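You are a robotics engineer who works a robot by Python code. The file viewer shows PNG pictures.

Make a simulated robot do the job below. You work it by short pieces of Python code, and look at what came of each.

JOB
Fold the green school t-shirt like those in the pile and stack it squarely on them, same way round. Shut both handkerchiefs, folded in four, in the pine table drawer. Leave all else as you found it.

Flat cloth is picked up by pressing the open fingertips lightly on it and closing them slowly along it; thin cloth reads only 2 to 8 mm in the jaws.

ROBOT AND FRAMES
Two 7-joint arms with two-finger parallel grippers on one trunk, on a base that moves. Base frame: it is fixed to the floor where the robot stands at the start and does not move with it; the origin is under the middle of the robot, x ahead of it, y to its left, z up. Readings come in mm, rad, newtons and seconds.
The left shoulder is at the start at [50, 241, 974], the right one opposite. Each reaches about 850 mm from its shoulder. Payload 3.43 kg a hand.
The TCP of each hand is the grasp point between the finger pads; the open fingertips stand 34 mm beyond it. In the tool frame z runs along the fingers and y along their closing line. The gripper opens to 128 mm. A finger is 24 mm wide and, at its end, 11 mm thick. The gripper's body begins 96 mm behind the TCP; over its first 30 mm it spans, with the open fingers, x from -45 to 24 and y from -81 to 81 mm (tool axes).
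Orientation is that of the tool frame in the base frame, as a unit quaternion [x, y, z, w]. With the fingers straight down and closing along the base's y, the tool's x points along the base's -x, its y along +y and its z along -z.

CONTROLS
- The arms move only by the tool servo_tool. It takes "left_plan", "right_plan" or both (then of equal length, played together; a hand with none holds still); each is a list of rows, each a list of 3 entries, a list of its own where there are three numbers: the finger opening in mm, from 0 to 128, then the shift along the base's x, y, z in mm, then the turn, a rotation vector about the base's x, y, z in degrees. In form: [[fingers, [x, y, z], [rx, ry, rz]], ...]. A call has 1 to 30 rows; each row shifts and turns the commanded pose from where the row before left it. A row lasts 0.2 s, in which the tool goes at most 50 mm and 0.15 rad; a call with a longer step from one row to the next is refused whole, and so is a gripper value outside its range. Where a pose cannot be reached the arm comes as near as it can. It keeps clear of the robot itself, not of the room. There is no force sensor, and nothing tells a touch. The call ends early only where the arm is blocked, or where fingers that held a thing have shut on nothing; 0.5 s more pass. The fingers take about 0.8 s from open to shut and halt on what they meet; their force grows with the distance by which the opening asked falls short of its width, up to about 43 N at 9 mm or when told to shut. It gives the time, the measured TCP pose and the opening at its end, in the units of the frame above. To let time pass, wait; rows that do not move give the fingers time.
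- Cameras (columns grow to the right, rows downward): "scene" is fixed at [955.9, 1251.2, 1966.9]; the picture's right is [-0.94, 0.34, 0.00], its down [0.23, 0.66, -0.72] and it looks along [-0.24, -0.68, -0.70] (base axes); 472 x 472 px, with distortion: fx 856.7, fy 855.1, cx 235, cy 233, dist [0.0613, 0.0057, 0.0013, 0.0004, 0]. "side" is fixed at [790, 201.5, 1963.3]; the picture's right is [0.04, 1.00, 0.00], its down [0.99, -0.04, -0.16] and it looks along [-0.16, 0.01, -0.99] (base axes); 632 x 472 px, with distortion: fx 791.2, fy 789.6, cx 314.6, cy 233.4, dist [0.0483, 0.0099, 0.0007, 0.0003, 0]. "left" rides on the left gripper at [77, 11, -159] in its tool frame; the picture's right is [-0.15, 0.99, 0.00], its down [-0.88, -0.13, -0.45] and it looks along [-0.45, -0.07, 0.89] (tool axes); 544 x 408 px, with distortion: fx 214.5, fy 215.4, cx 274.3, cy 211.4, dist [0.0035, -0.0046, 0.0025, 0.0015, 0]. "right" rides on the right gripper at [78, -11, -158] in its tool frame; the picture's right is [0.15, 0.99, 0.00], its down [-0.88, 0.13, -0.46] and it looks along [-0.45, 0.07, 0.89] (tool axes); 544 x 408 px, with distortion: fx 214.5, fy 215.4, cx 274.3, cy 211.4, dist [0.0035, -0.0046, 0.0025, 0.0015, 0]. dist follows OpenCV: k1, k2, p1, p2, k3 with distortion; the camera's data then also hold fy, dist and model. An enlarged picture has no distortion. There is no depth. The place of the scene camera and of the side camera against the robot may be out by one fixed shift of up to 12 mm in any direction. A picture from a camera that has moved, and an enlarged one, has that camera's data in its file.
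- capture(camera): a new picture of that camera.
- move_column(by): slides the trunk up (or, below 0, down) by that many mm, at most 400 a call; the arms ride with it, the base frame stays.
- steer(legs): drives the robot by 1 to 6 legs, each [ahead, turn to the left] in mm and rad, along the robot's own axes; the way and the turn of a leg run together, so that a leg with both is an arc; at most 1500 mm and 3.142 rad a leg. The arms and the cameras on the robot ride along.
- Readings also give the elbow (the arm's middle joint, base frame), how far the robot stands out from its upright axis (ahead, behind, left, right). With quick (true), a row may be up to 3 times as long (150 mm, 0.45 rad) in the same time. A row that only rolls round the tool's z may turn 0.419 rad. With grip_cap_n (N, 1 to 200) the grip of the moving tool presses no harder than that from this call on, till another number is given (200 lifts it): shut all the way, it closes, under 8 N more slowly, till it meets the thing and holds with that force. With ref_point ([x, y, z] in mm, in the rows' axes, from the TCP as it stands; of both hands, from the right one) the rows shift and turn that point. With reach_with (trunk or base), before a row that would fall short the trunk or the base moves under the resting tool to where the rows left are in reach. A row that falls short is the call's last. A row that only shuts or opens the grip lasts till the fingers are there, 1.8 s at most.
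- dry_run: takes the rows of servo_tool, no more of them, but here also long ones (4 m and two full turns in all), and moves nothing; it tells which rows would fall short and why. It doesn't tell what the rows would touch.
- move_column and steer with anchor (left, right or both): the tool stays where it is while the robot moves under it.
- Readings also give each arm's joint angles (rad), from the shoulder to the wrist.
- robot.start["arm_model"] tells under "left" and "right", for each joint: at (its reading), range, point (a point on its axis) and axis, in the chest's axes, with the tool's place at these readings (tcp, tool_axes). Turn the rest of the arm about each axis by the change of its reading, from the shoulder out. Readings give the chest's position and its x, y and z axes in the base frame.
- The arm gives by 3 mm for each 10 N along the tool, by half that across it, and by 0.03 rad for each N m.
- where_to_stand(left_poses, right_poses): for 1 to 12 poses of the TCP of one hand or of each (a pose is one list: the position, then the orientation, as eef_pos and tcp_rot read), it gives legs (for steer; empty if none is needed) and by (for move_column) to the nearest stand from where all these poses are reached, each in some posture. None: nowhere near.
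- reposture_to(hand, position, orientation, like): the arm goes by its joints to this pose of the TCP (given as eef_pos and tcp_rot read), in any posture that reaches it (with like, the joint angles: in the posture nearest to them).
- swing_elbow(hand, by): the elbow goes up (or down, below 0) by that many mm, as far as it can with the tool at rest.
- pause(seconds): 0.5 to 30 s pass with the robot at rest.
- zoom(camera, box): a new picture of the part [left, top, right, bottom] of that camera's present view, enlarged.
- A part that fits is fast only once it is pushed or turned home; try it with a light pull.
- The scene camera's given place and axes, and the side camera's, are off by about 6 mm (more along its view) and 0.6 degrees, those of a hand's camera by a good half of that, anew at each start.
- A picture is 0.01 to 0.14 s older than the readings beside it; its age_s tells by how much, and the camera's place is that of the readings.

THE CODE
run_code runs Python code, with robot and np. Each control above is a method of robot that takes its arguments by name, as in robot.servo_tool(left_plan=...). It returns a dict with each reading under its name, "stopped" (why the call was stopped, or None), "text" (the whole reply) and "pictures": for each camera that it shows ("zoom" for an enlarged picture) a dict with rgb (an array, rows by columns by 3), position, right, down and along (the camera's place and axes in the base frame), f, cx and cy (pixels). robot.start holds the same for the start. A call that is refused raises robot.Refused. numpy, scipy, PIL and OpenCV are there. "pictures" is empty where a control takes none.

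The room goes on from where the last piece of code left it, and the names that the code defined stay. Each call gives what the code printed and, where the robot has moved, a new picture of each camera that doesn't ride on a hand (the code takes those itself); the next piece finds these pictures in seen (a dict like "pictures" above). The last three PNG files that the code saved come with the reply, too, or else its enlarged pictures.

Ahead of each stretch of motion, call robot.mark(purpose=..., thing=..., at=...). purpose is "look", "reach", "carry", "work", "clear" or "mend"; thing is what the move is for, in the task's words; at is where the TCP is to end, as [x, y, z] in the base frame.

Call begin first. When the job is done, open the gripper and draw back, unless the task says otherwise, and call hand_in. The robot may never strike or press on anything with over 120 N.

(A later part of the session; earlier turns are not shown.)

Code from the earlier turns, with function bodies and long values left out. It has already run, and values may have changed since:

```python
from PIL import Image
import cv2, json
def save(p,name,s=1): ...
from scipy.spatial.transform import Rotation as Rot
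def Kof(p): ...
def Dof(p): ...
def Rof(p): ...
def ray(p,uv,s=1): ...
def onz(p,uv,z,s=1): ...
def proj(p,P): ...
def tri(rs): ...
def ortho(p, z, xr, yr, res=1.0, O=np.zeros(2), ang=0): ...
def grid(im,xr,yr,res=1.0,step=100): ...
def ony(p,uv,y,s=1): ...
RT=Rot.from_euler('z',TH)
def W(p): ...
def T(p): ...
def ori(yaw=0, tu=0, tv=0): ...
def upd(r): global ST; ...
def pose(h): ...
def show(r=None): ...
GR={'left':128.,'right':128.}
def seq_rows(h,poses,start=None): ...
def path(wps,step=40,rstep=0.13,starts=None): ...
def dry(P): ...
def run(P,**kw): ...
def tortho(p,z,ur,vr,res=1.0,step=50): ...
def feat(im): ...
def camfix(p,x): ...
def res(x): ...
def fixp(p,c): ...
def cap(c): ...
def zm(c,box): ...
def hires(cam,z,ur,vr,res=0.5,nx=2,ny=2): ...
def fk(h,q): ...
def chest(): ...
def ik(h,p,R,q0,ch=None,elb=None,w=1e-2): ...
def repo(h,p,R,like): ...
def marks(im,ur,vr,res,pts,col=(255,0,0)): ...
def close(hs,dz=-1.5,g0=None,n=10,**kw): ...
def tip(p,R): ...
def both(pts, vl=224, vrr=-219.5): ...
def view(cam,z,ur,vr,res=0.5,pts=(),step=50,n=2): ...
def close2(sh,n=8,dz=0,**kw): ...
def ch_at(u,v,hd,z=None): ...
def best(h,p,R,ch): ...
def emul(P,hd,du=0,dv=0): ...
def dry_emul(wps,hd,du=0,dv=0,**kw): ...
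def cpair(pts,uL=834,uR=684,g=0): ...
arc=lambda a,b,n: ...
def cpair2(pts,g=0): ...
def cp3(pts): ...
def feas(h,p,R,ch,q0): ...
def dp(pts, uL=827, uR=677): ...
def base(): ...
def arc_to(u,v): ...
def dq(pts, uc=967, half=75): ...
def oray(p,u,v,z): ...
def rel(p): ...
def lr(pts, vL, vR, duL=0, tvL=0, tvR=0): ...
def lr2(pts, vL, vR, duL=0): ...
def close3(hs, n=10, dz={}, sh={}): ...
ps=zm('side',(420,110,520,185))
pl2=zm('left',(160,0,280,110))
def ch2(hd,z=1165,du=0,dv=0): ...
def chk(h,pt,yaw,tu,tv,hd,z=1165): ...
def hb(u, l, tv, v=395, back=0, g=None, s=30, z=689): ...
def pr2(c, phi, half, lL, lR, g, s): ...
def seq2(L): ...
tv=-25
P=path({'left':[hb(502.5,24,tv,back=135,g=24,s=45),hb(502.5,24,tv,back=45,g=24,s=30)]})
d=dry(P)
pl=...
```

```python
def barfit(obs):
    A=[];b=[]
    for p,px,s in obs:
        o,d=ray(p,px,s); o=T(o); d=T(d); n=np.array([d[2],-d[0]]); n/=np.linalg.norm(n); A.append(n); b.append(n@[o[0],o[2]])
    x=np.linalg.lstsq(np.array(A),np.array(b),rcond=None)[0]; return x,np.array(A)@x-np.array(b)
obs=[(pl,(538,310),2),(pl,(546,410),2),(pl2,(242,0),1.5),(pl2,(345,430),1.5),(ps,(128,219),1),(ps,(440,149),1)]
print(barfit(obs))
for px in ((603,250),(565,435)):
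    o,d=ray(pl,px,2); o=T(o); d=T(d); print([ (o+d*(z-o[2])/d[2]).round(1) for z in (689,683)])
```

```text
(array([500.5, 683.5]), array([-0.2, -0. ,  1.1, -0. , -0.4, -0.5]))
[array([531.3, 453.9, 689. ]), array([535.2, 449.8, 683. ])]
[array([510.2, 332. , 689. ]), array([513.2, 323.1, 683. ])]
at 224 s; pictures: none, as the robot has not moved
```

```python
UB,ZB=500.5,683.5
def hb(u,l,tv=-25,v=395,back=0,g=None,s=30,z=ZB):
    R=ori(-90,l,tv); d=T(R.apply([0,0,1])); return (np.array([u,v,z])-d*(14+back),R,g,s)
robot.mark(purpose='reach',thing='drawer handle',at=W(hb(UB,24)[0]).tolist())
r=run(path({'left':[hb(UB,24,back=22,g=24,s=25),hb(UB,24,g=24,s=12)]}))
r=upd(robot.servo_tool(left_plan=[[0,[0,0,0],[0,0,0]]])); GR['left']=0.; show(r)
p0=pose('left')[0]
robot.mark(purpose='work',thing='drawer',at=W(hb(UB-250,0)[0]).tolist())
r=run(path({'left':[hb(UB-7,24,g=0,s=4)]})); show(r); print(pose('left')[0]-p0)
pl=cap('left'); save(pl,'a.png',2)
```

```text
left uvz [496.5 401.1 695.4] z_tool [0.39, -0.41, -0.83] y_tool [0.91, 0.06, 0.4] grip 10.6 q [0.822, 0.916, -1.588, 1.859, 0.723, -0.565, -0.478] elb [ 245.4  712.5 1025. ]
right uvz [556.6 -23.4 885.2] z_tool [0.09, 0.25, -0.96] y_tool [-1.0, 0.02, -0.09] grip 39.8 q [1.463, 1.229, -1.613, 1.937, 1.602, -1.204, -0.78] elb [ 316.9 -286.3 1151. ]
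t 225.6 base [ 93.2 221.6] 16.0 chest [52.8, 233.9, 1164.9] [-337.0, 64.0]
left uvz [488.8 401.  695.4] z_tool [0.39, -0.41, -0.83] y_tool [0.92, 0.08, 0.4] grip 11.0 q [0.796, 0.93, -1.574, 1.883, 0.688, -0.572, -0.44] elb [ 238.8  715.8 1024. ]
right uvz [556.6 -23.4 885.2] z_tool [0.09, 0.25, -0.96] y_tool [-1.0, 0.02, -0.09] grip 39.8 q [1.463, 1.229, -1.613, 1.937, 1.602, -1.204, -0.78] elb [ 316.9 -286.3 1151. ]
t 226.5 base [ 93.1 221.6] 16.0 chest [52.8, 233.8, 1164.9] [-337.0, 64.0]
[-7.7 -0.1  0. ]
at 227 s; pictures: scene, side, a.png
```

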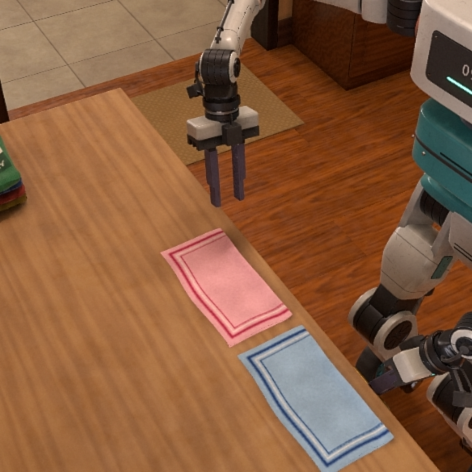

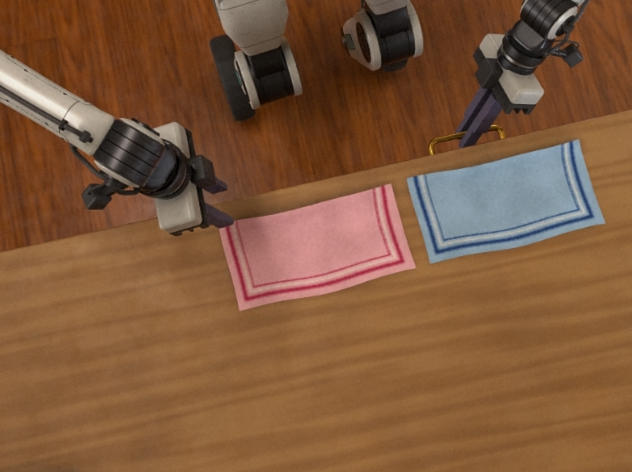

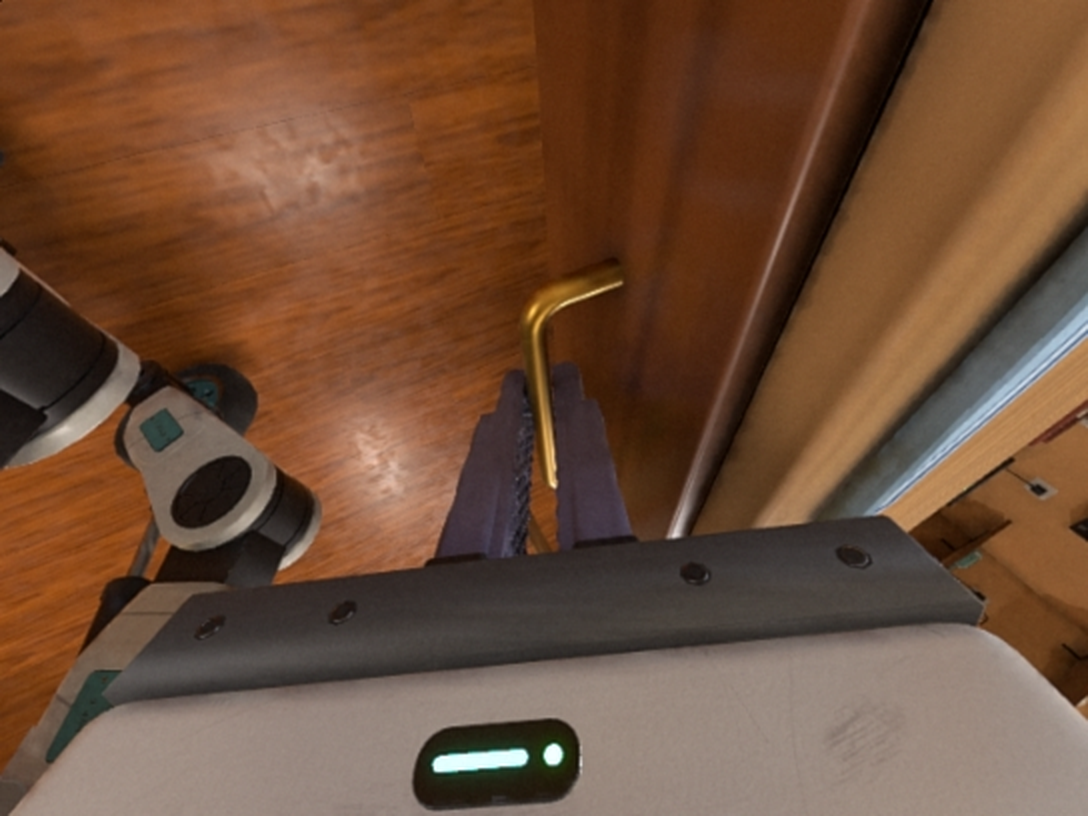

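```python
def hb(u,l,tv=-25,v=394,back=0,g=None,s=30,z=ZB):
    R=RT*Rot.from_euler('y',-l,degrees=True)*RT.inv()*ori(-90,0,tv); d=T(R.apply([0,0,1])); return (np.array([u,v,z])-d*(14+back),R,g,s)
p,R=pose('left'); print('bar now',p+14*T(R.apply([0,0,1])), T(hb(UB,24)[1].apply([0,0,1])),T(hb(UB,24)[1].apply([0,1,0])))
ZB2=683.8
P=path({'left':[hb(UB-30,24,g=0,s=12,v=395),hb(UB-160,15,g=0,s=22,v=395),hb(UB-180,14,g=0,s=10,v=395)]})
d=dry(P)
d2=dry(path({'left':[hb(UB-30,24,g=0,s=12),hb(UB-180,14,g=0,s=30),hb(UB-250,8,g=0,s=20),hb(UB-250,8,g=26,back=100)]}))
if 'every row' in d['text']:
    r=run(P); show(r); print(pose('left')[0]-P['left'][-1][0])
    pl=cap('left'); save(pl,'a.png',2)
    ps=zm('side',(330,20,632,246)); save(ps,'b.png',1.5)
```

```text
bar now [494.2 395.3 683.8] [ 0.4 -0.4 -0.8] [0.9 0.  0.4]
10 rows: every row is in reach
15 rows: left hand would fall short: row 14, 15 (row 14: joint 4 at its end (1 is at the shoulder); short by 8.0 mm and 0.0 rad; the last pose is in reach with the trunk moved by 50.0 mm; with reach_with the robot looks for a place from which the rows are in reach)
left uvz [316.4 401.1 696.5] z_tool [0.23, -0.42, -0.88] y_tool [0.97, 0.02, 0.24] grip 9.6 q [0.538, 1.162, -1.602, 2.248, 0.442, -0.653, -0.298] elb [ 163.3  747.8 1043. ]
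right uvz [556.6 -23.4 885.2] z_tool [0.09, 0.25, -0.96] y_tool [-1.0, 0.02, -0.09] grip 39.8 q [1.463, 1.229, -1.613, 1.937, 1.602, -1.204, -0.78] elb [ 316.9 -286.3 1151. ]
t 228.9 base [ 93.1 221.6] 16.0 chest [52.8, 233.8, 1164.9] [-337.0, 64.0]
[-1.   0.2  0.7]
at 229 s; pictures: scene, side, a.png, b.png
```

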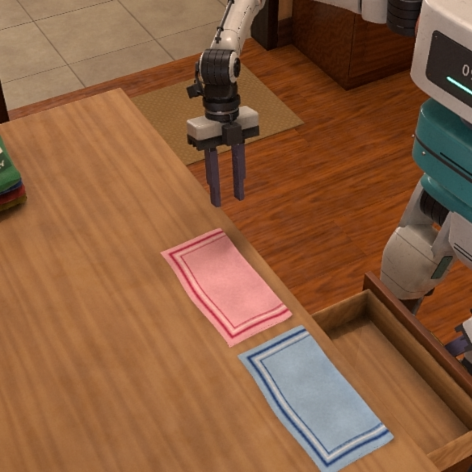

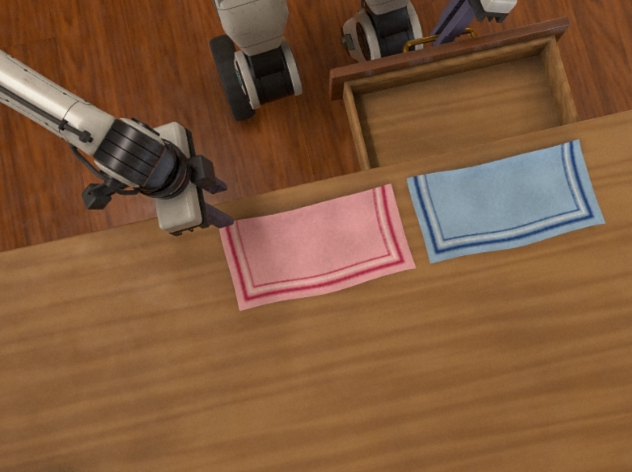

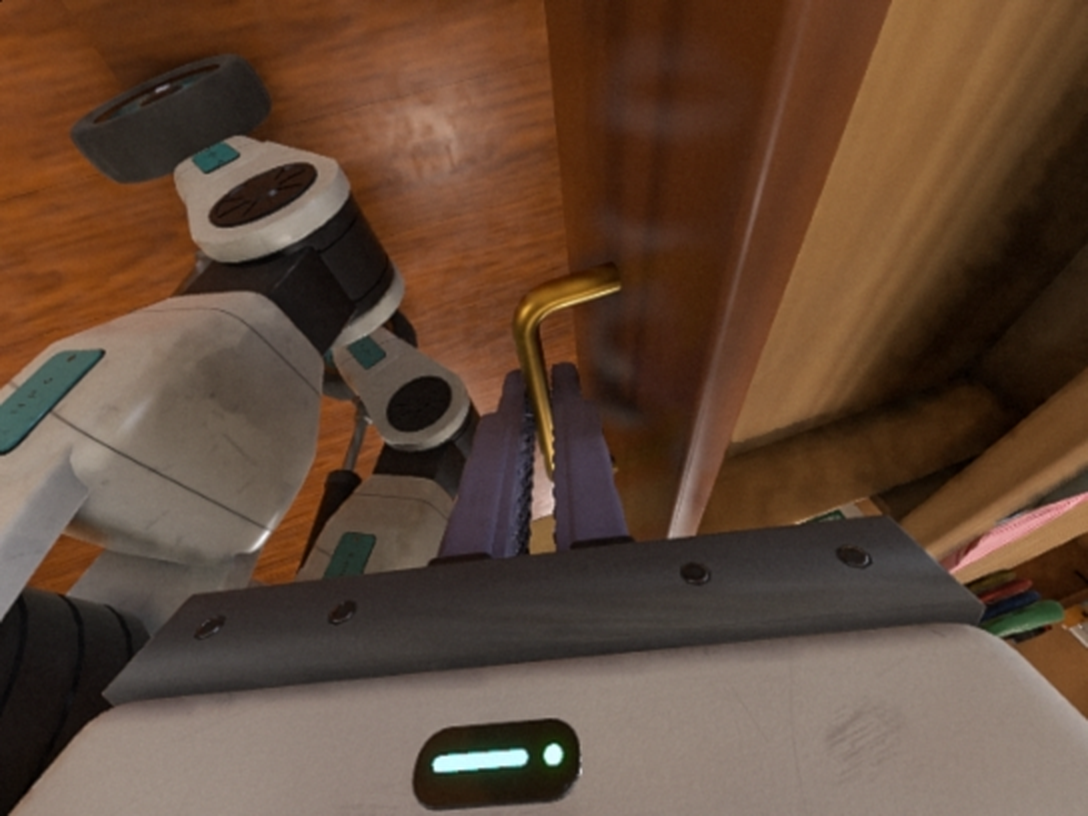

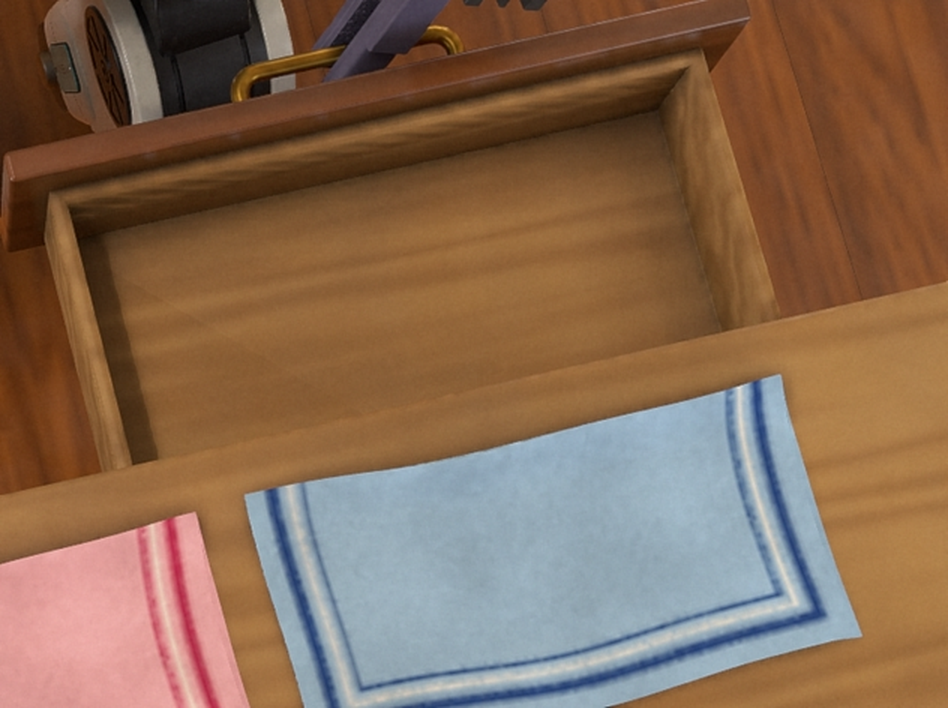

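```python
sc=zm('scene',(310,255,430,375)); save(sc,'a.png',2)
sd=zm('side',(320,55,420,130)); save(sd,'b.png',1.5)
sd2=zm('side',(490,10,590,85)); save(sd2,'c.png',1.5)
```

```text
at 229 s; pictures: a.png, b.png, c.png
```

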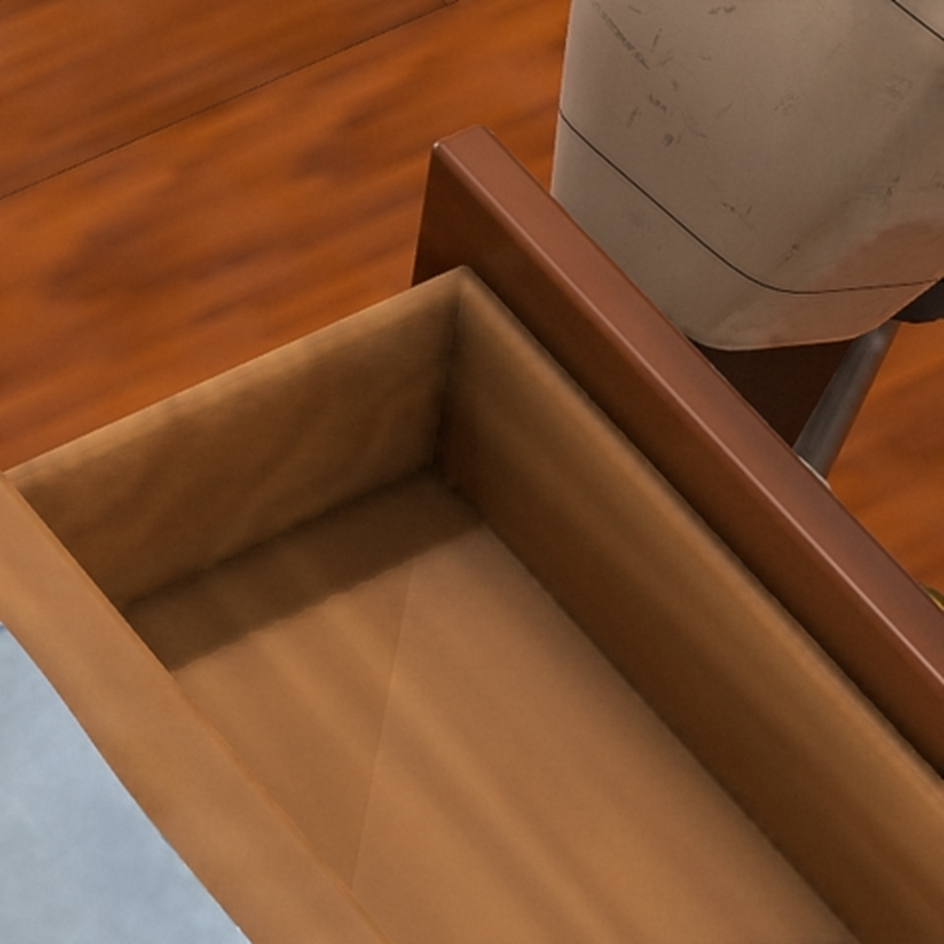

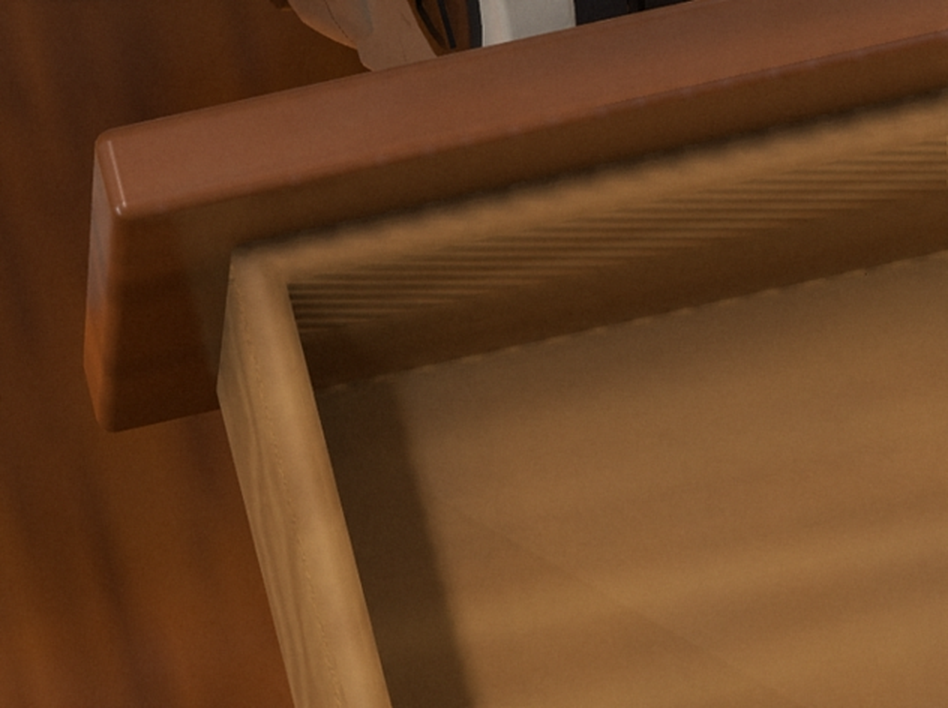

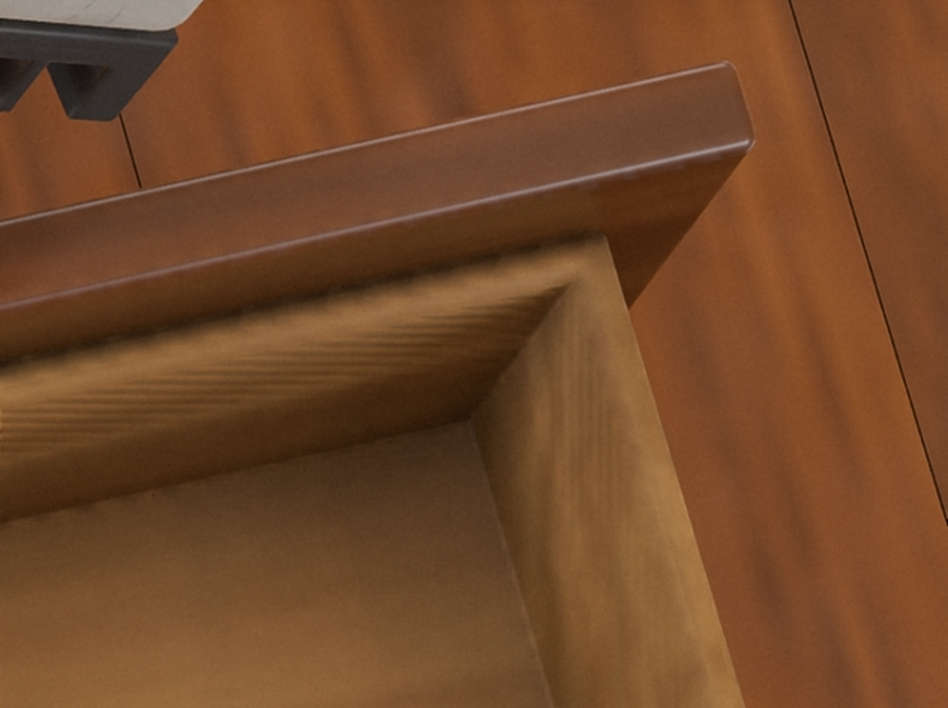

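```python
pairs={'front top inner':((437,145),(121,210)),'front top outer':((481,128),(104,138)),'box top outer':((464,266),(232,252)),'box top inner':((460,290),(289,284)),
 'shadow corner floor':((484,522),(400,373)),'shadow x diag':((413,560),(432,500))}
for k,(a,b) in pairs.items():
    X,e=tri([ray(sc,a,2),ray(sd,b,1.5)]); print(k,T(X).round(1),np.round(e,1))
for z in (630,635,640,645,650):
    print(z,'floor corner R (scene)',T(onz(sc,(436,467),z,2)).round(1),'floor corner L (side)',T(onz(sd2,(470,420),z,1.5)).round(1), 'front floor line side',T(onz(sd,(400,373),z,1.5)).round(1))
for z in (700,705,710):
    print(z,T(onz(sd2,(572,281),z,1.5)).round(1),T(onz(sd2,(607,236),z,1.5)).round(1))
for z in (735,740,745): print(z,T(onz(sd2,(750,143),z,1.5)).round(1),T(onz(sd2,(730,62),z,1.5)).round(1))
```

```text
front top inner [366.4 191.3 741.9] [0.1 0.1]
front top outer [353.  191.4 741.2] [0.1 0.1]
box top outer [369.3 211.  717.5] [0.1 0.1]
box top inner [377.6 219.1 720.7] [0.6 0.6]
shadow corner floor [377.5 242.7 656.6] [0.5 0.5]
shadow x diag [400.9 243.2 655.6] [0.5 0.5]
630 floor corner R (scene) [362.  204.8 630. ] floor corner L (side) [367.4 567.2 630. ] front floor line side [368.1 246.6 630. ]
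635 floor corner R (scene) [365. 208. 635.] floor corner L (side) [369.1 565.3 635. ] front floor line side [369.8 245.9 635. ]
640 floor corner R (scene) [368.  211.2 640. ] floor corner L (side) [370.7 563.3 640. ] front floor line side [371.5 245.2 640. ]
645 floor corner R (scene) [371.  214.4 645. ] floor corner L (side) [372.4 561.4 645. ] front floor line side [373.1 244.5 645. ]
650 floor corner R (scene) [373.9 217.6 650. ] floor corner L (side) [374.  559.5 650. ] front floor line side [374.8 243.8 650. ]
700 [369.6 565.1 700. ] [362.8 573.5 700. ]
705 [371.3 563.1 705. ] [364.6 571.5 705. ]
710 [373.1 561.1 710. ] [366.4 569.4 710. ]
735 [364.3 588.1 735. ] [349.2 588.8 735. ]
740 [366.1 585.9 740. ] [351.  586.7 740. ]
745 [368.  583.8 745. ] [352.9 584.5 745. ]
at 229 s; pictures: none, as the robot has not moved
```

```python
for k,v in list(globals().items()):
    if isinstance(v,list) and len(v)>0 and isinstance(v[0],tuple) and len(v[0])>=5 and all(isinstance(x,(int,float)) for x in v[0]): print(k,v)
D=255
def pull(tv2): return [hb(UB-D+10,9,tv=tv2,g=0,s=12,v=395),hb(UB-D,8,tv=tv2,g=0,s=6,v=395)]
for tv2 in (-25,-30):
    e=hb(UB-D,8,tv=tv2,g=26,v=395,back=28)
    R2=ori(-100,5,-30); 
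    wp=pull(tv2)+[hb(UB-D,8,tv=tv2,g=26,v=395),e,(tip((262,470,765),R2),R2,30,40),(tip((400,450,830),ori(-130,5,-15)),ori(-130,5,-15),40,45)]
    dry(path({'left':wp}))
```

```text
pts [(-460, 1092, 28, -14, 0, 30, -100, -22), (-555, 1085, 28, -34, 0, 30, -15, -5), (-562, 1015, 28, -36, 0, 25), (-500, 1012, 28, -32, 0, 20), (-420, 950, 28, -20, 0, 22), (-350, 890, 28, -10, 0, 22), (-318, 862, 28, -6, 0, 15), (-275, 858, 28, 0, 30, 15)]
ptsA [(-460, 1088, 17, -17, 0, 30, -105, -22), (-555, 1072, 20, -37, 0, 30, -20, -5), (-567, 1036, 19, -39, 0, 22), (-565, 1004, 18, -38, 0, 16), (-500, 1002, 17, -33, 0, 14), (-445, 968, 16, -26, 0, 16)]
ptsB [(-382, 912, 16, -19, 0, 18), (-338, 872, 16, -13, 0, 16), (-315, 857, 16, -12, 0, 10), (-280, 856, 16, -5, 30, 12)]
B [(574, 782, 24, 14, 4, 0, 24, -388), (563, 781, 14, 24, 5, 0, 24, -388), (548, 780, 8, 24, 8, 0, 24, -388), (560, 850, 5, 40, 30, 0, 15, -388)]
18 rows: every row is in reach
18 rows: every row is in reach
at 229 s; pictures: scene, side
```

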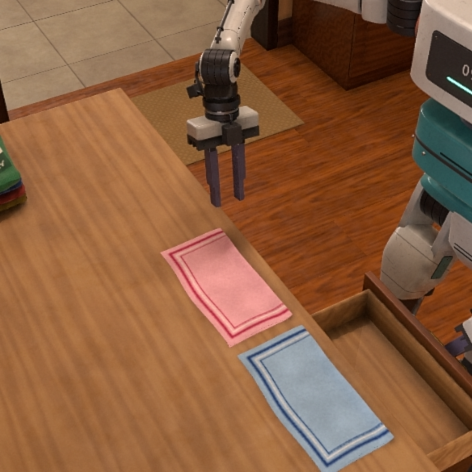

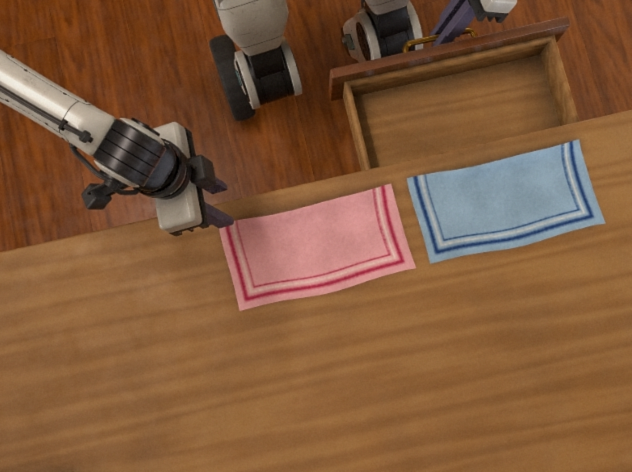

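```python
pz=zm('left',(344,60,544,300))
g=(255*(pz['rgb']/255.)**0.6).astype(np.uint8); 
g=cv2.resize(g,None,fx=2,fy=2,interpolation=cv2.INTER_CUBIC)
for u in (400,450,500,550,600,650,700,750,800):
    for z,col in ((656,(0,255,0)),(720,(255,255,0))):
        x,y=(proj(pz,[W((u,219,z))])[0]+.5)*2-.5; cv2.circle(g,(int(x),int(y)),3,col,-1); 
        if z==656: cv2.putText(g,str(u),(int(x)-15,int(y)-8),0,0.45,col,1)
Image.fromarray(g).save('a.png')
```

```text
at 229 s; pictures: a.png
```

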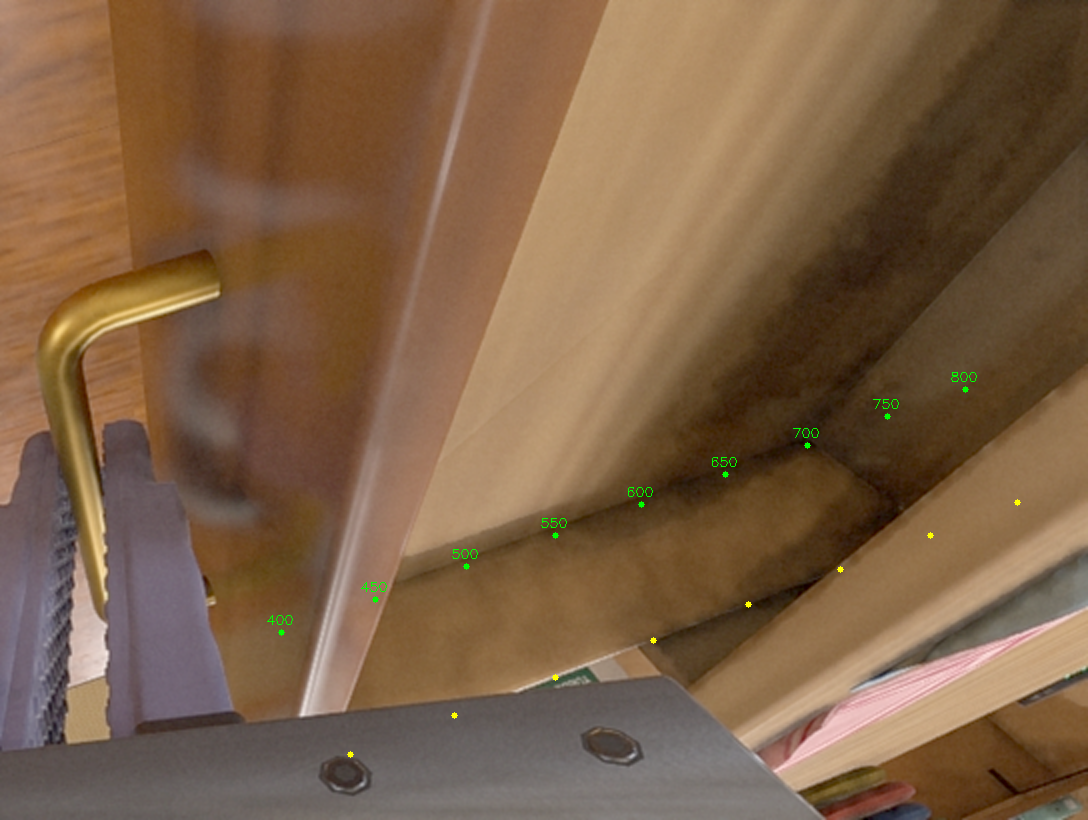

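```python
D=240
robot.mark(purpose='work',thing='drawer',at=W(hb(UB-D,9,v=395)[0]).tolist())
P=path({'left':[hb(UB-D+20,10,g=0,s=13,v=395),hb(UB-D,9,g=0,s=5,v=395)]})
r=run(P); show(r); print(pose('left')[0]-P['left'][-1][0])
ps=zm('side',(300,0,632,248)); save(ps,'b.png',1.5)
```

```text
left uvz [258.3 401.1 696.5] z_tool [0.15, -0.43, -0.89] y_tool [0.99, 0.02, 0.16] grip 9.6 q [0.452, 1.216, -1.634, 2.321, 0.393, -0.668, -0.264] elb [ 145.   753.2 1051. ]
right uvz [556.5 -23.3 885.3] z_tool [0.09, 0.25, -0.96] y_tool [-1.0, 0.02, -0.09] grip 39.8 q [1.463, 1.229, -1.613, 1.937, 1.602, -1.204, -0.78] elb [ 317.9 -286.5 1151. ]
t 230.7 base [ 93.1 221.6] 16.0 chest [52.6, 234.0, 1164.9] [-337.0, 64.0]
[-0.2  0.2  0.5]
at 231 s; pictures: scene, side, b.png
```

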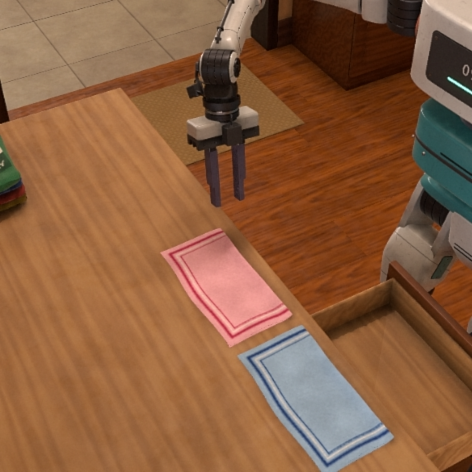

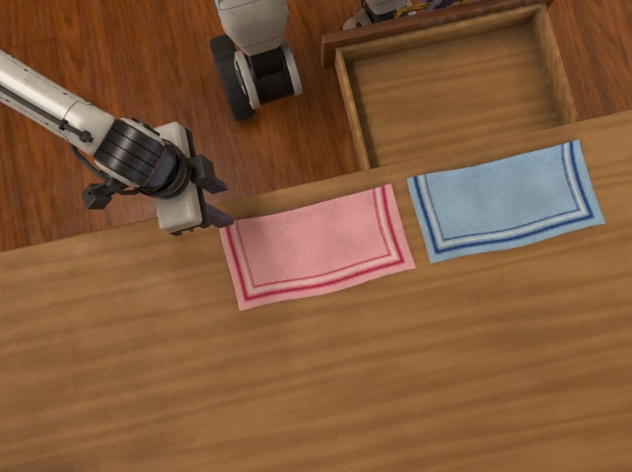

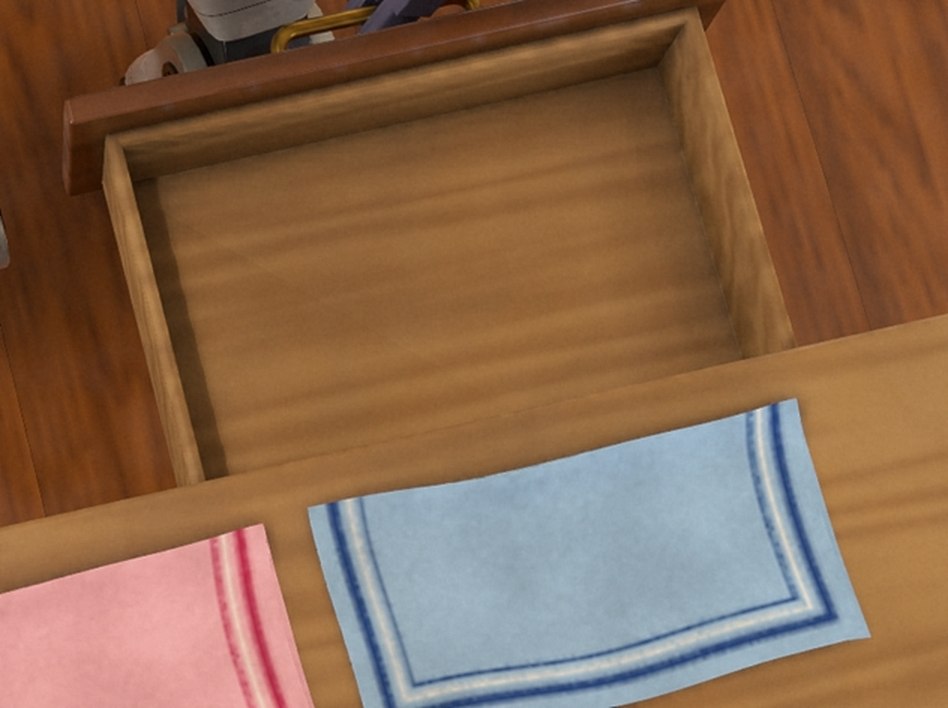

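```python
def tp(p,yaw,tu,tv,g,s=45):
    R=ori(yaw,tu,tv); return (tip(p,R),R,g,s)
pR,RR=pose('right')
CB=(636.5,399); HB=51.5; LF,LN=8,22
pre=pr2((*CB,800),0,HB,(LF,0),(LN,0),40,35)
toBlue={'left':[hb(UB-D,9,g=24,v=395),hb(UB-D,9,g=24,v=395,back=30,s=18),tp((278,455,775),-98,5,-28,30,40),tp((420,460,840),-125,6,-16,40),tp((630,440,845),-165,8,-5,40),pre['left']],
        'right':[(pR,RR,40),(pR,RR,40),tp((558,-5,852),86,6,15,40),tp((550,80,855),62,11,13,40),tp((555,275,845),18,19,6,40),pre['right']]}
FZ=656
def lay(vc,lL,lR,half=HB,du=0,fz=FZ):
    def w(u,h,l,g,s): return pr2((u+du,vc,fz+h),90,half,(l,lL),(l,lR),g,s)
    down=[w(492,215,14,0,30),w(502,150,18,0,22),w(516,122,22,0,12)]
    la=[w(497,112,22,0,8),w(472,96,22,0,10),w(436,58,22,0,12),w(402,24,22,0,10),w(382,11,22,0,7)]
    wi=[w(374,10,16,14,4),w(364,9,6,22,5),w(350,8,-3,22,7),w(372,95,0,34,25)]
    return down,la,wi
dn,la,wi=lay(472,-6,12)
mid=[pr2((*CB,770.3),0,HB,(LF,0),(LN,0),40,12),pr2((*CB,905),0,HB,(LF,0),(LN,0),0,30),pr2((565,430,908),45,HB,(10,-4),(20,8),0,30)]
full={h:toBlue[h]+[w[h] for w in mid+dn+la+wi] for h in toBlue}
d=dry(path(toBlue)); 
def drywp(wps):
    r=robot.dry_run(**{h+'_plan':seq_rows(h,[(w[0],w[1],w[2] if w[2] is not None else 0) for w in wps[h]]) for h in wps}); print(len(next(iter(wps.values()))),'wps:',r['text']); return r
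d=drywp(full)
```

```text
21 rows: every row is in reach
21 wps: every row is in reach
at 231 s; pictures: scene, side
```

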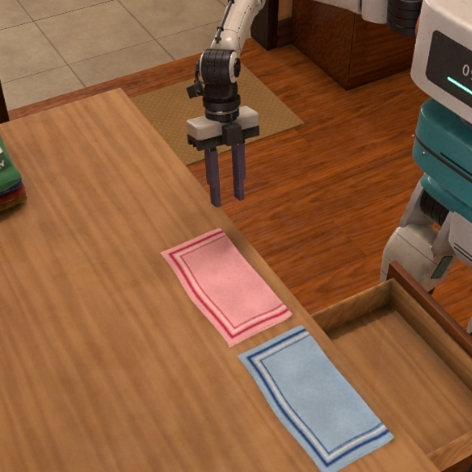

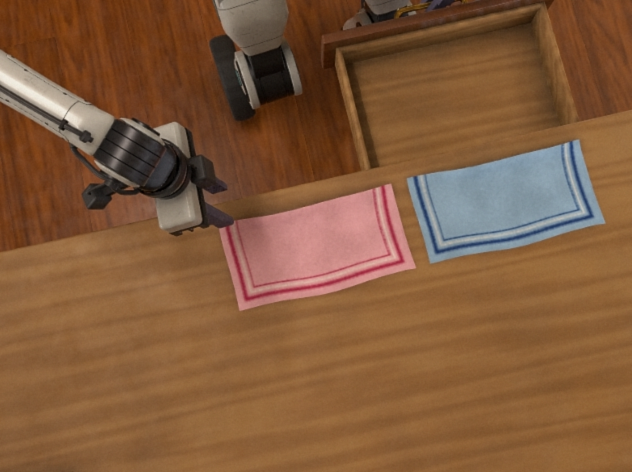

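```python
robot.mark(purpose='clear',thing='drawer handle',at=W(tp((262,455,770),-98,5,-28,26)[0]).tolist())
r=upd(robot.servo_tool(left_plan=[[24,[0,0,0],[0,0,0]]])); GR['left']=24.
pre=pr2((*CB,797),0,HB,(LF,0),(LN,0),40,35)
toBlue={'left':[hb(UB-D,9,g=24,v=395,back=30,s=18),tp((262,455,770),-98,5,-28,26,40),tp((420,460,840),-125,6,-16,40),tp((630,440,845),-165,8,-5,40),pre['left']],
        'right':[(pR,RR,40),tp((558,-5,852),86,6,15,40),tp((550,80,855),62,11,13,40),tp((555,275,845),18,19,6,40),pre['right']]}
P=path(toBlue); d=dry(P)
if 'every row' in d['text']:
    robot.mark(purpose='reach',thing='blue handkerchief',at=W(pre['left'][0]).tolist())
    r=run(P); show(r)
    pl=cap('left'); pr=cap('right')
    def ov(p,pts,name,s=2,col=(0,255,0)):
        img=cv2.resize(p['rgb'].copy(),None,fx=s,fy=s,interpolation=cv2.INTER_CUBIC)
        for q in pts:
            x,y=(proj(p,[W(q)])[0]+.5)*s-.5
            if abs(x)<5000 and abs(y)<5000: cv2.circle(img,(int(x),int(y)),3,col,-1)
        Image.fromarray(img).save(name)
    pts=[(562,262,776),(561,535,776),(699,264,774),(697,537,774),(566,399,776),(702,399,774),(688,379,774),(688,419,774),(575,379,774),(575,419,774)]
    ov(pl,pts,'a.png'); ov(pr,pts,'b.png')
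```

```text
20 rows: every row is in reach
left uvz [683.2 399.3 832.1] z_tool [0.14, 0.0, -0.99] y_tool [-0.0, -1.0, -0.0] grip 39.6 q [1.325, 0.302, -1.456, 1.073, 1.257, -1.389, -2.464] elb [ 404.1  567.9 1093. ]
right uvz [573.8 398.9 831.5] z_tool [0.37, -0.0, -0.93] y_tool [0.0, 1.0, 0.0] grip 39.8 q [1.312, -0.229, -1.637, 1.15, 0.955, -1.445, 1.546] elb [ 444.6  103.2 1087. ]
t 236.6 base [ 93.1 221.6] 16.0 chest [52.8, 233.9, 1164.5] [-337.0, 64.0]
at 237 s; pictures: scene, side, a.png, b.png
```

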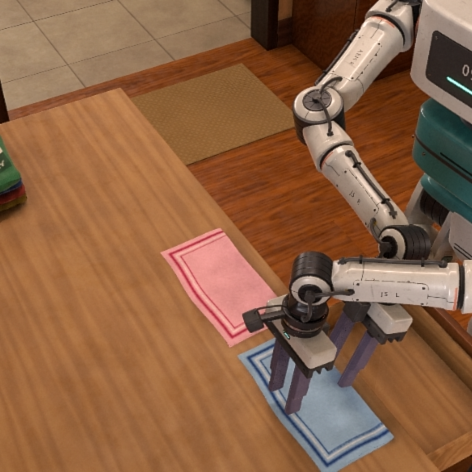

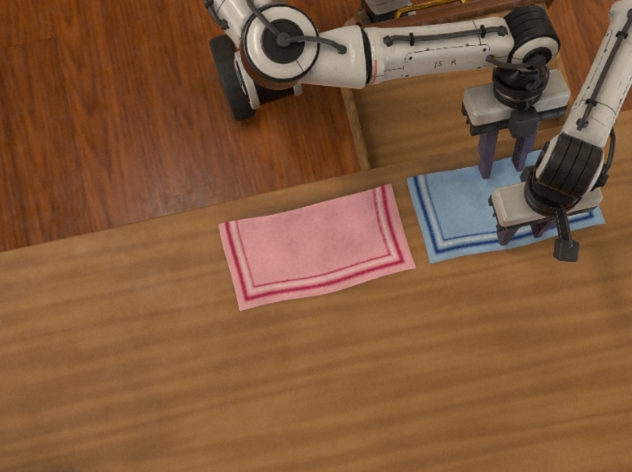

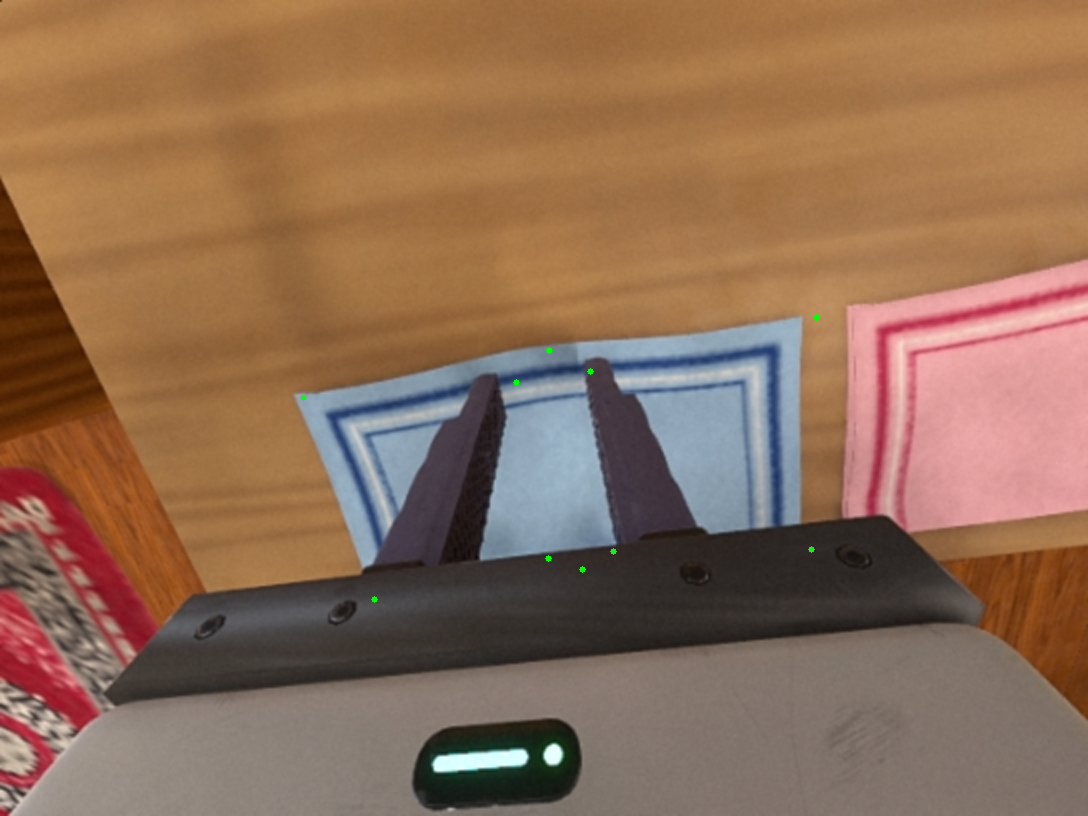

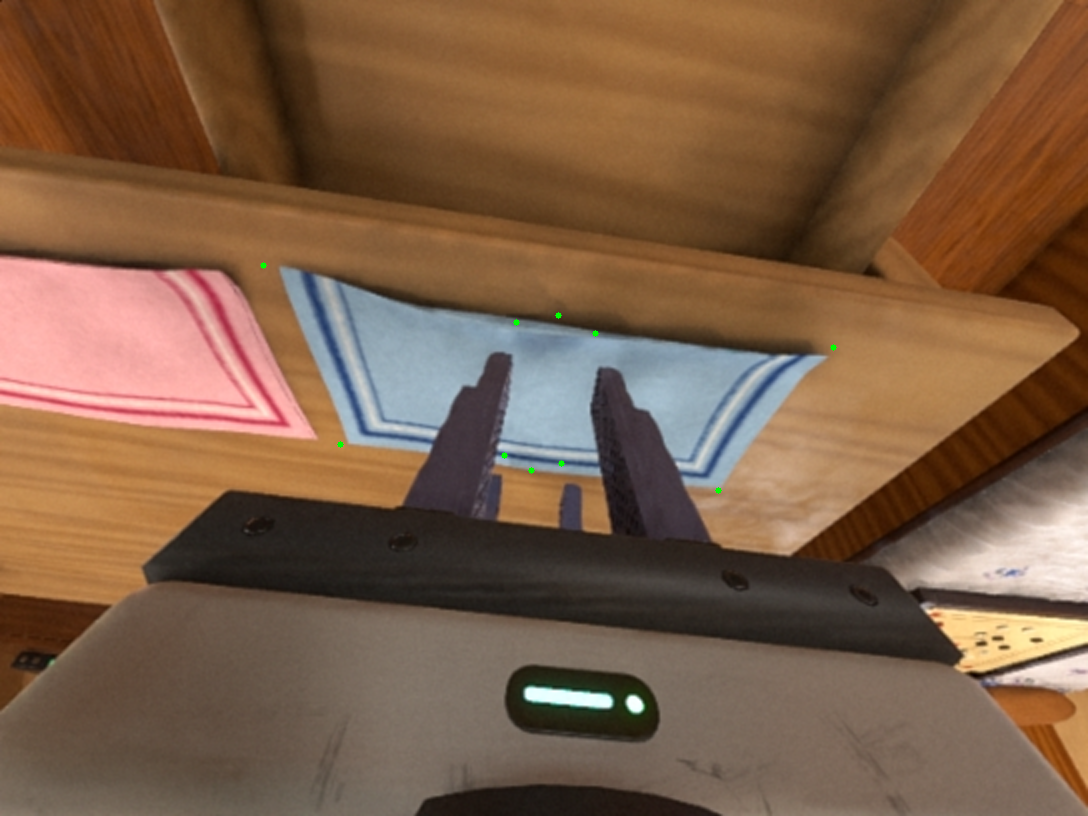

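```python
for nm,p,pxs in (('L',pl,[(295,393),(802,317),(560,342)]),('R',pr,[(279,266),(827,356),(352,443),(716,487),(556,325)])):
    for px in pxs: print(nm,px,T(onz(p,px,774,2)).round(1),T(onz(p,px,779,2)).round(1))
print(tri([ray(pl,(295,393),2),ray(pr,(716,487),2)]), T(tri([ray(pl,(295,393),2),ray(pr,(716,487),2)])[0]))
print(T(tri([ray(pl,(802,317),2),ray(pr,(352,443),2)])[0]),tri([ray(pl,(802,317),2),ray(pr,(352,443),2)])[1])
# fingertip check
for nm,p,h,pxs in (('L',pl,'left',[(499,375),(585,361)]),('R',pr,'right',[(511,354),(598,368)])):
    c,R=pose(h); X=W(c)
    pts=[X+R.apply([12,s*20,34]) for s in (-1,1)]
    print(nm,((proj(p,pts)+.5)*2-.5).round(0).tolist(),pxs)
# pink corners for later
for nm,p,pxs in (('L',pl,[(847,305),(843,515)]),('R',pr,[(222,270),(319,439)])):
    for px in pxs: print('pink',nm,px,T(onz(p,px,775,2)).round(1))
```

```text
L (295, 393) [700.3 540.6 774. ] [701.1 537.2 779. ]
L (802, 317) [700.1 270.9 774. ] [700.9 273.5 779. ]
L (560, 342) [705.7 392.8 774. ] [706.5 392.7 779. ]
R (279, 266) [562.5 267.8 774. ] [559.1 271.2 779. ]
R (827, 356) [568.1 536.8 774. ] [564.6 532.6 779. ]
R (352, 443) [694.8 273.1 774. ] [687.7 276.4 779. ]
R (716, 487) [693.3 533.4 774. ] [686.2 529.3 779. ]
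R (556, 325) [573.2 398.6 774. ] [569.5 398.3 779. ]
(array([592.3, 656.2, 770.6]), [np.float64(2.681908614457035), np.float64(2.68190861445704)]) [700.1 539.7 770.6]
[699.7 270.2 770.9] [np.float64(0.7897113839537161), np.float64(0.7897113839538449)]
L [[506.0, 372.0], [591.0, 359.0]] [(499, 375), (585, 361)]
R [[512.0, 351.0], [596.0, 363.0]] [(511, 354), (598, 368)]
pink L (847, 305) [702.9 249.9 775. ]
pink L (843, 515) [582.8 244.4 775. ]
pink R (222, 270) [568.3 240.3 775. ]
pink R (319, 439) [693.4 251.4 775. ]
at 237 s; pictures: none, as the robot has not moved
```

```python
CB=(638,402.5); HB=50.5
g1=pr2((*CB,778),0,HB,(LF,0),(LN,0),40,12); g2=pr2((*CB,770.3),0,HB,(LF,0),(LN,0),40,4)
P=path(seq2([g1,g2])); d=dry(P)
if 'every row' in d['text']:
    robot.mark(purpose='reach',thing='blue handkerchief',at=W(g2['left'][0]).tolist())
    r=run(P); show(r)
    for h in P: print(h,(pose(h)[0]-P[h][-1][0]).round(1))
    pl=cap('left'); pr=cap('right'); save(pl,'a.png',2); save(pr,'b.png',2)
```

```text
4 rows: every row is in reach
left uvz [683.6 402.8 806.9] z_tool [0.14, 0.0, -0.99] y_tool [0.01, -1.0, -0.0] grip 39.6 q [1.283, 0.298, -1.463, 1.044, 1.232, -1.337, -2.471] elb [ 400.7  566.5 1081. ]
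right uvz [575.4 402.7 808.2] z_tool [0.38, -0.0, -0.93] y_tool [0.0, 1.0, -0.0] grip 39.8 q [1.267, -0.253, -1.66, 1.084, 0.923, -1.4, 1.532] elb [ 437.8  110.5 1075. ]
t 237.6 base [ 93.2 221.6] 16.0 chest [52.3, 233.6, 1164.7] [-337.0, 64.0]
left [-0.1  0.3  1.5]
right [0.6 0.2 2.6]
at 238 s; pictures: scene, side, a.png, b.png
```

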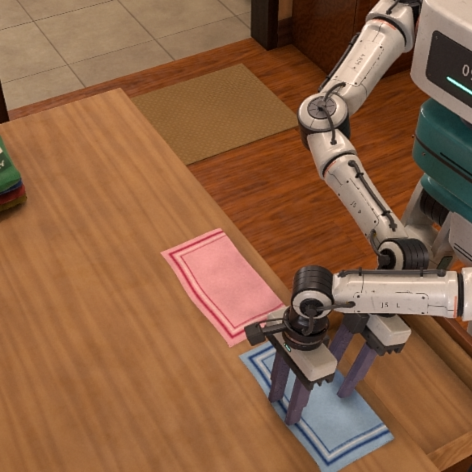

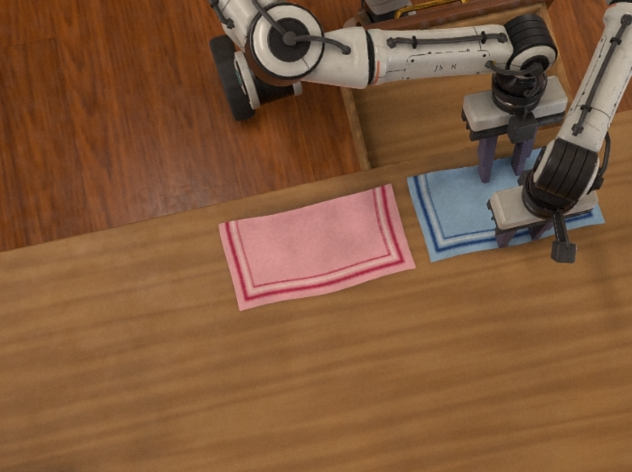

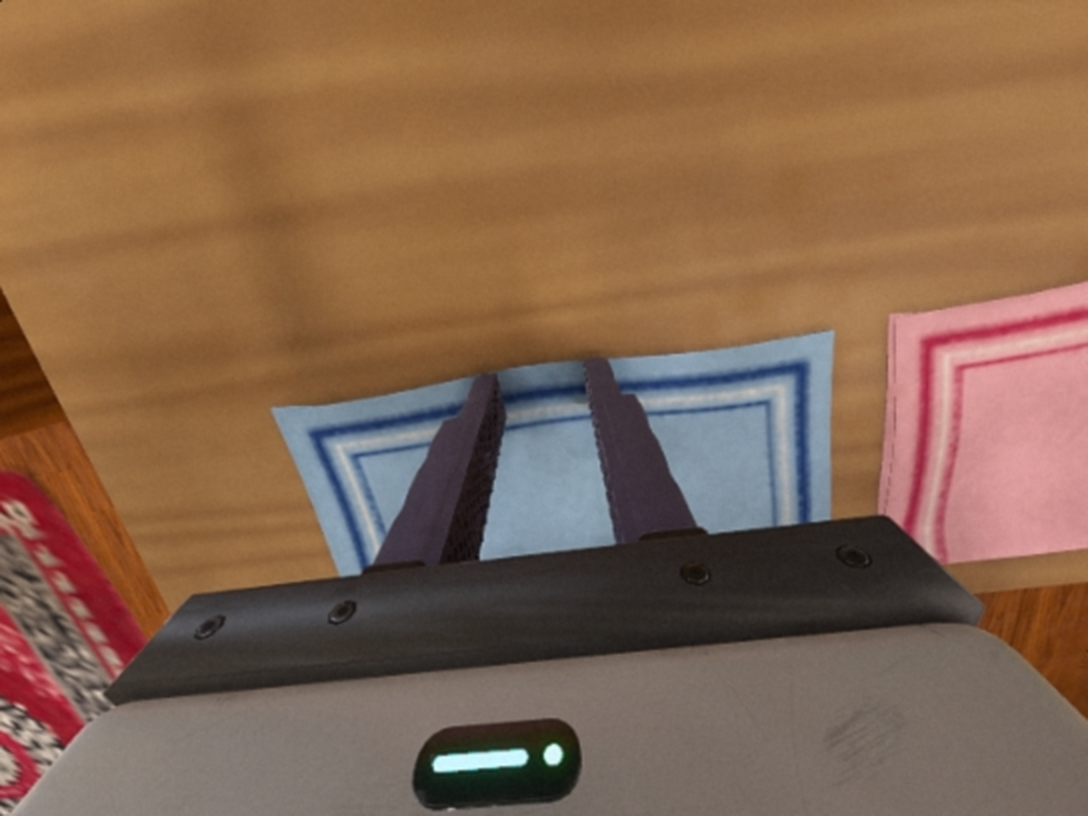

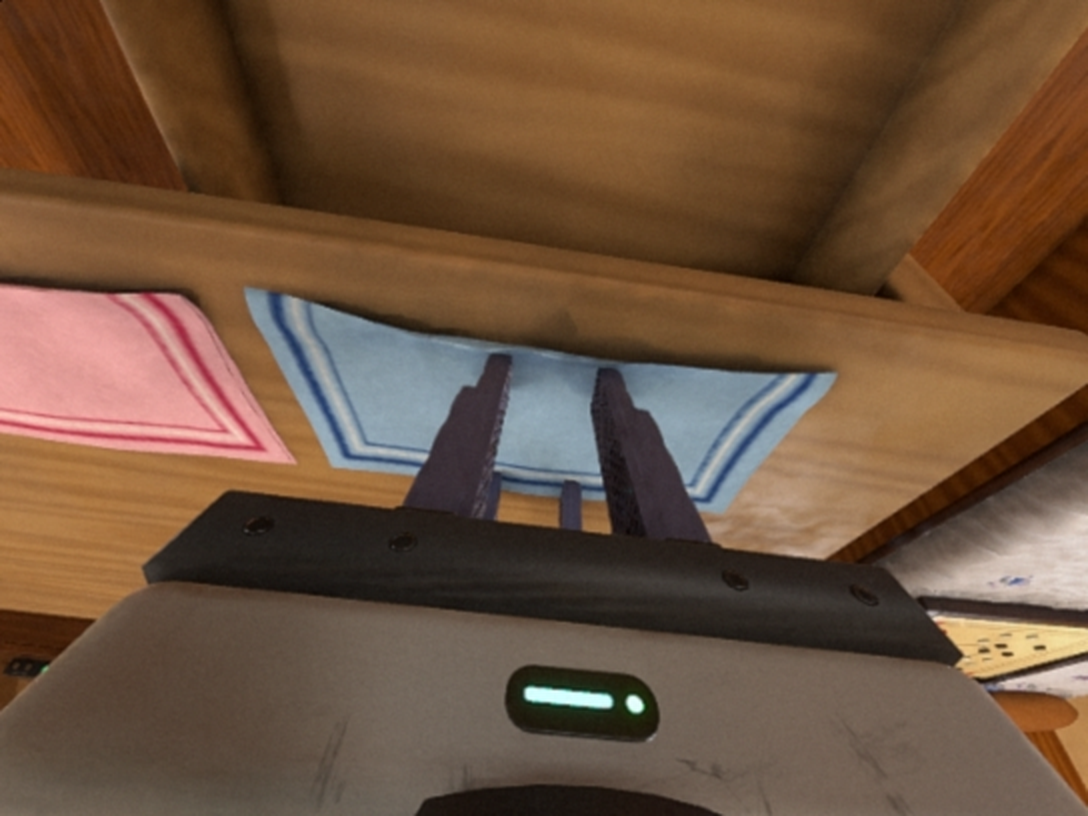

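```python
robot.mark(purpose='work',thing='blue handkerchief',at=W(pose('left')[0]).tolist())
r=close3(['left','right'],10,dz={'left':-1.2,'right':-1.2}); show(r)
pl=zm('left',(120,120,440,300)); pr=zm('right',(110,110,440,290)); save(pl,'a.png',2); save(pr,'b.png',2)
sc=zm('scene',(230,310,400,472)); save(sc,'c.png',1.5)
```

```text
left uvz [683.9 402.1 806.8] z_tool [0.14, -0.0, -0.99] y_tool [0.01, -1.0, 0.0] grip 1.8 q [1.281, 0.297, -1.459, 1.04, 1.232, -1.335, -2.477] elb [ 400.6  565.5 1080. ]
right uvz [575.3 403.  807.4] z_tool [0.38, -0.0, -0.93] y_tool [-0.0, 1.0, -0.0] grip 1.6 q [1.264, -0.257, -1.66, 1.08, 0.918, -1.4, 1.527] elb [ 436.8  110.7 1074. ]
t 251.8 base [ 93.1 221.6] 16.0 chest [52.0, 233.5, 1164.5] [-337.0, 64.0]
at 252 s; pictures: scene, side, a.png, b.png, c.png
```

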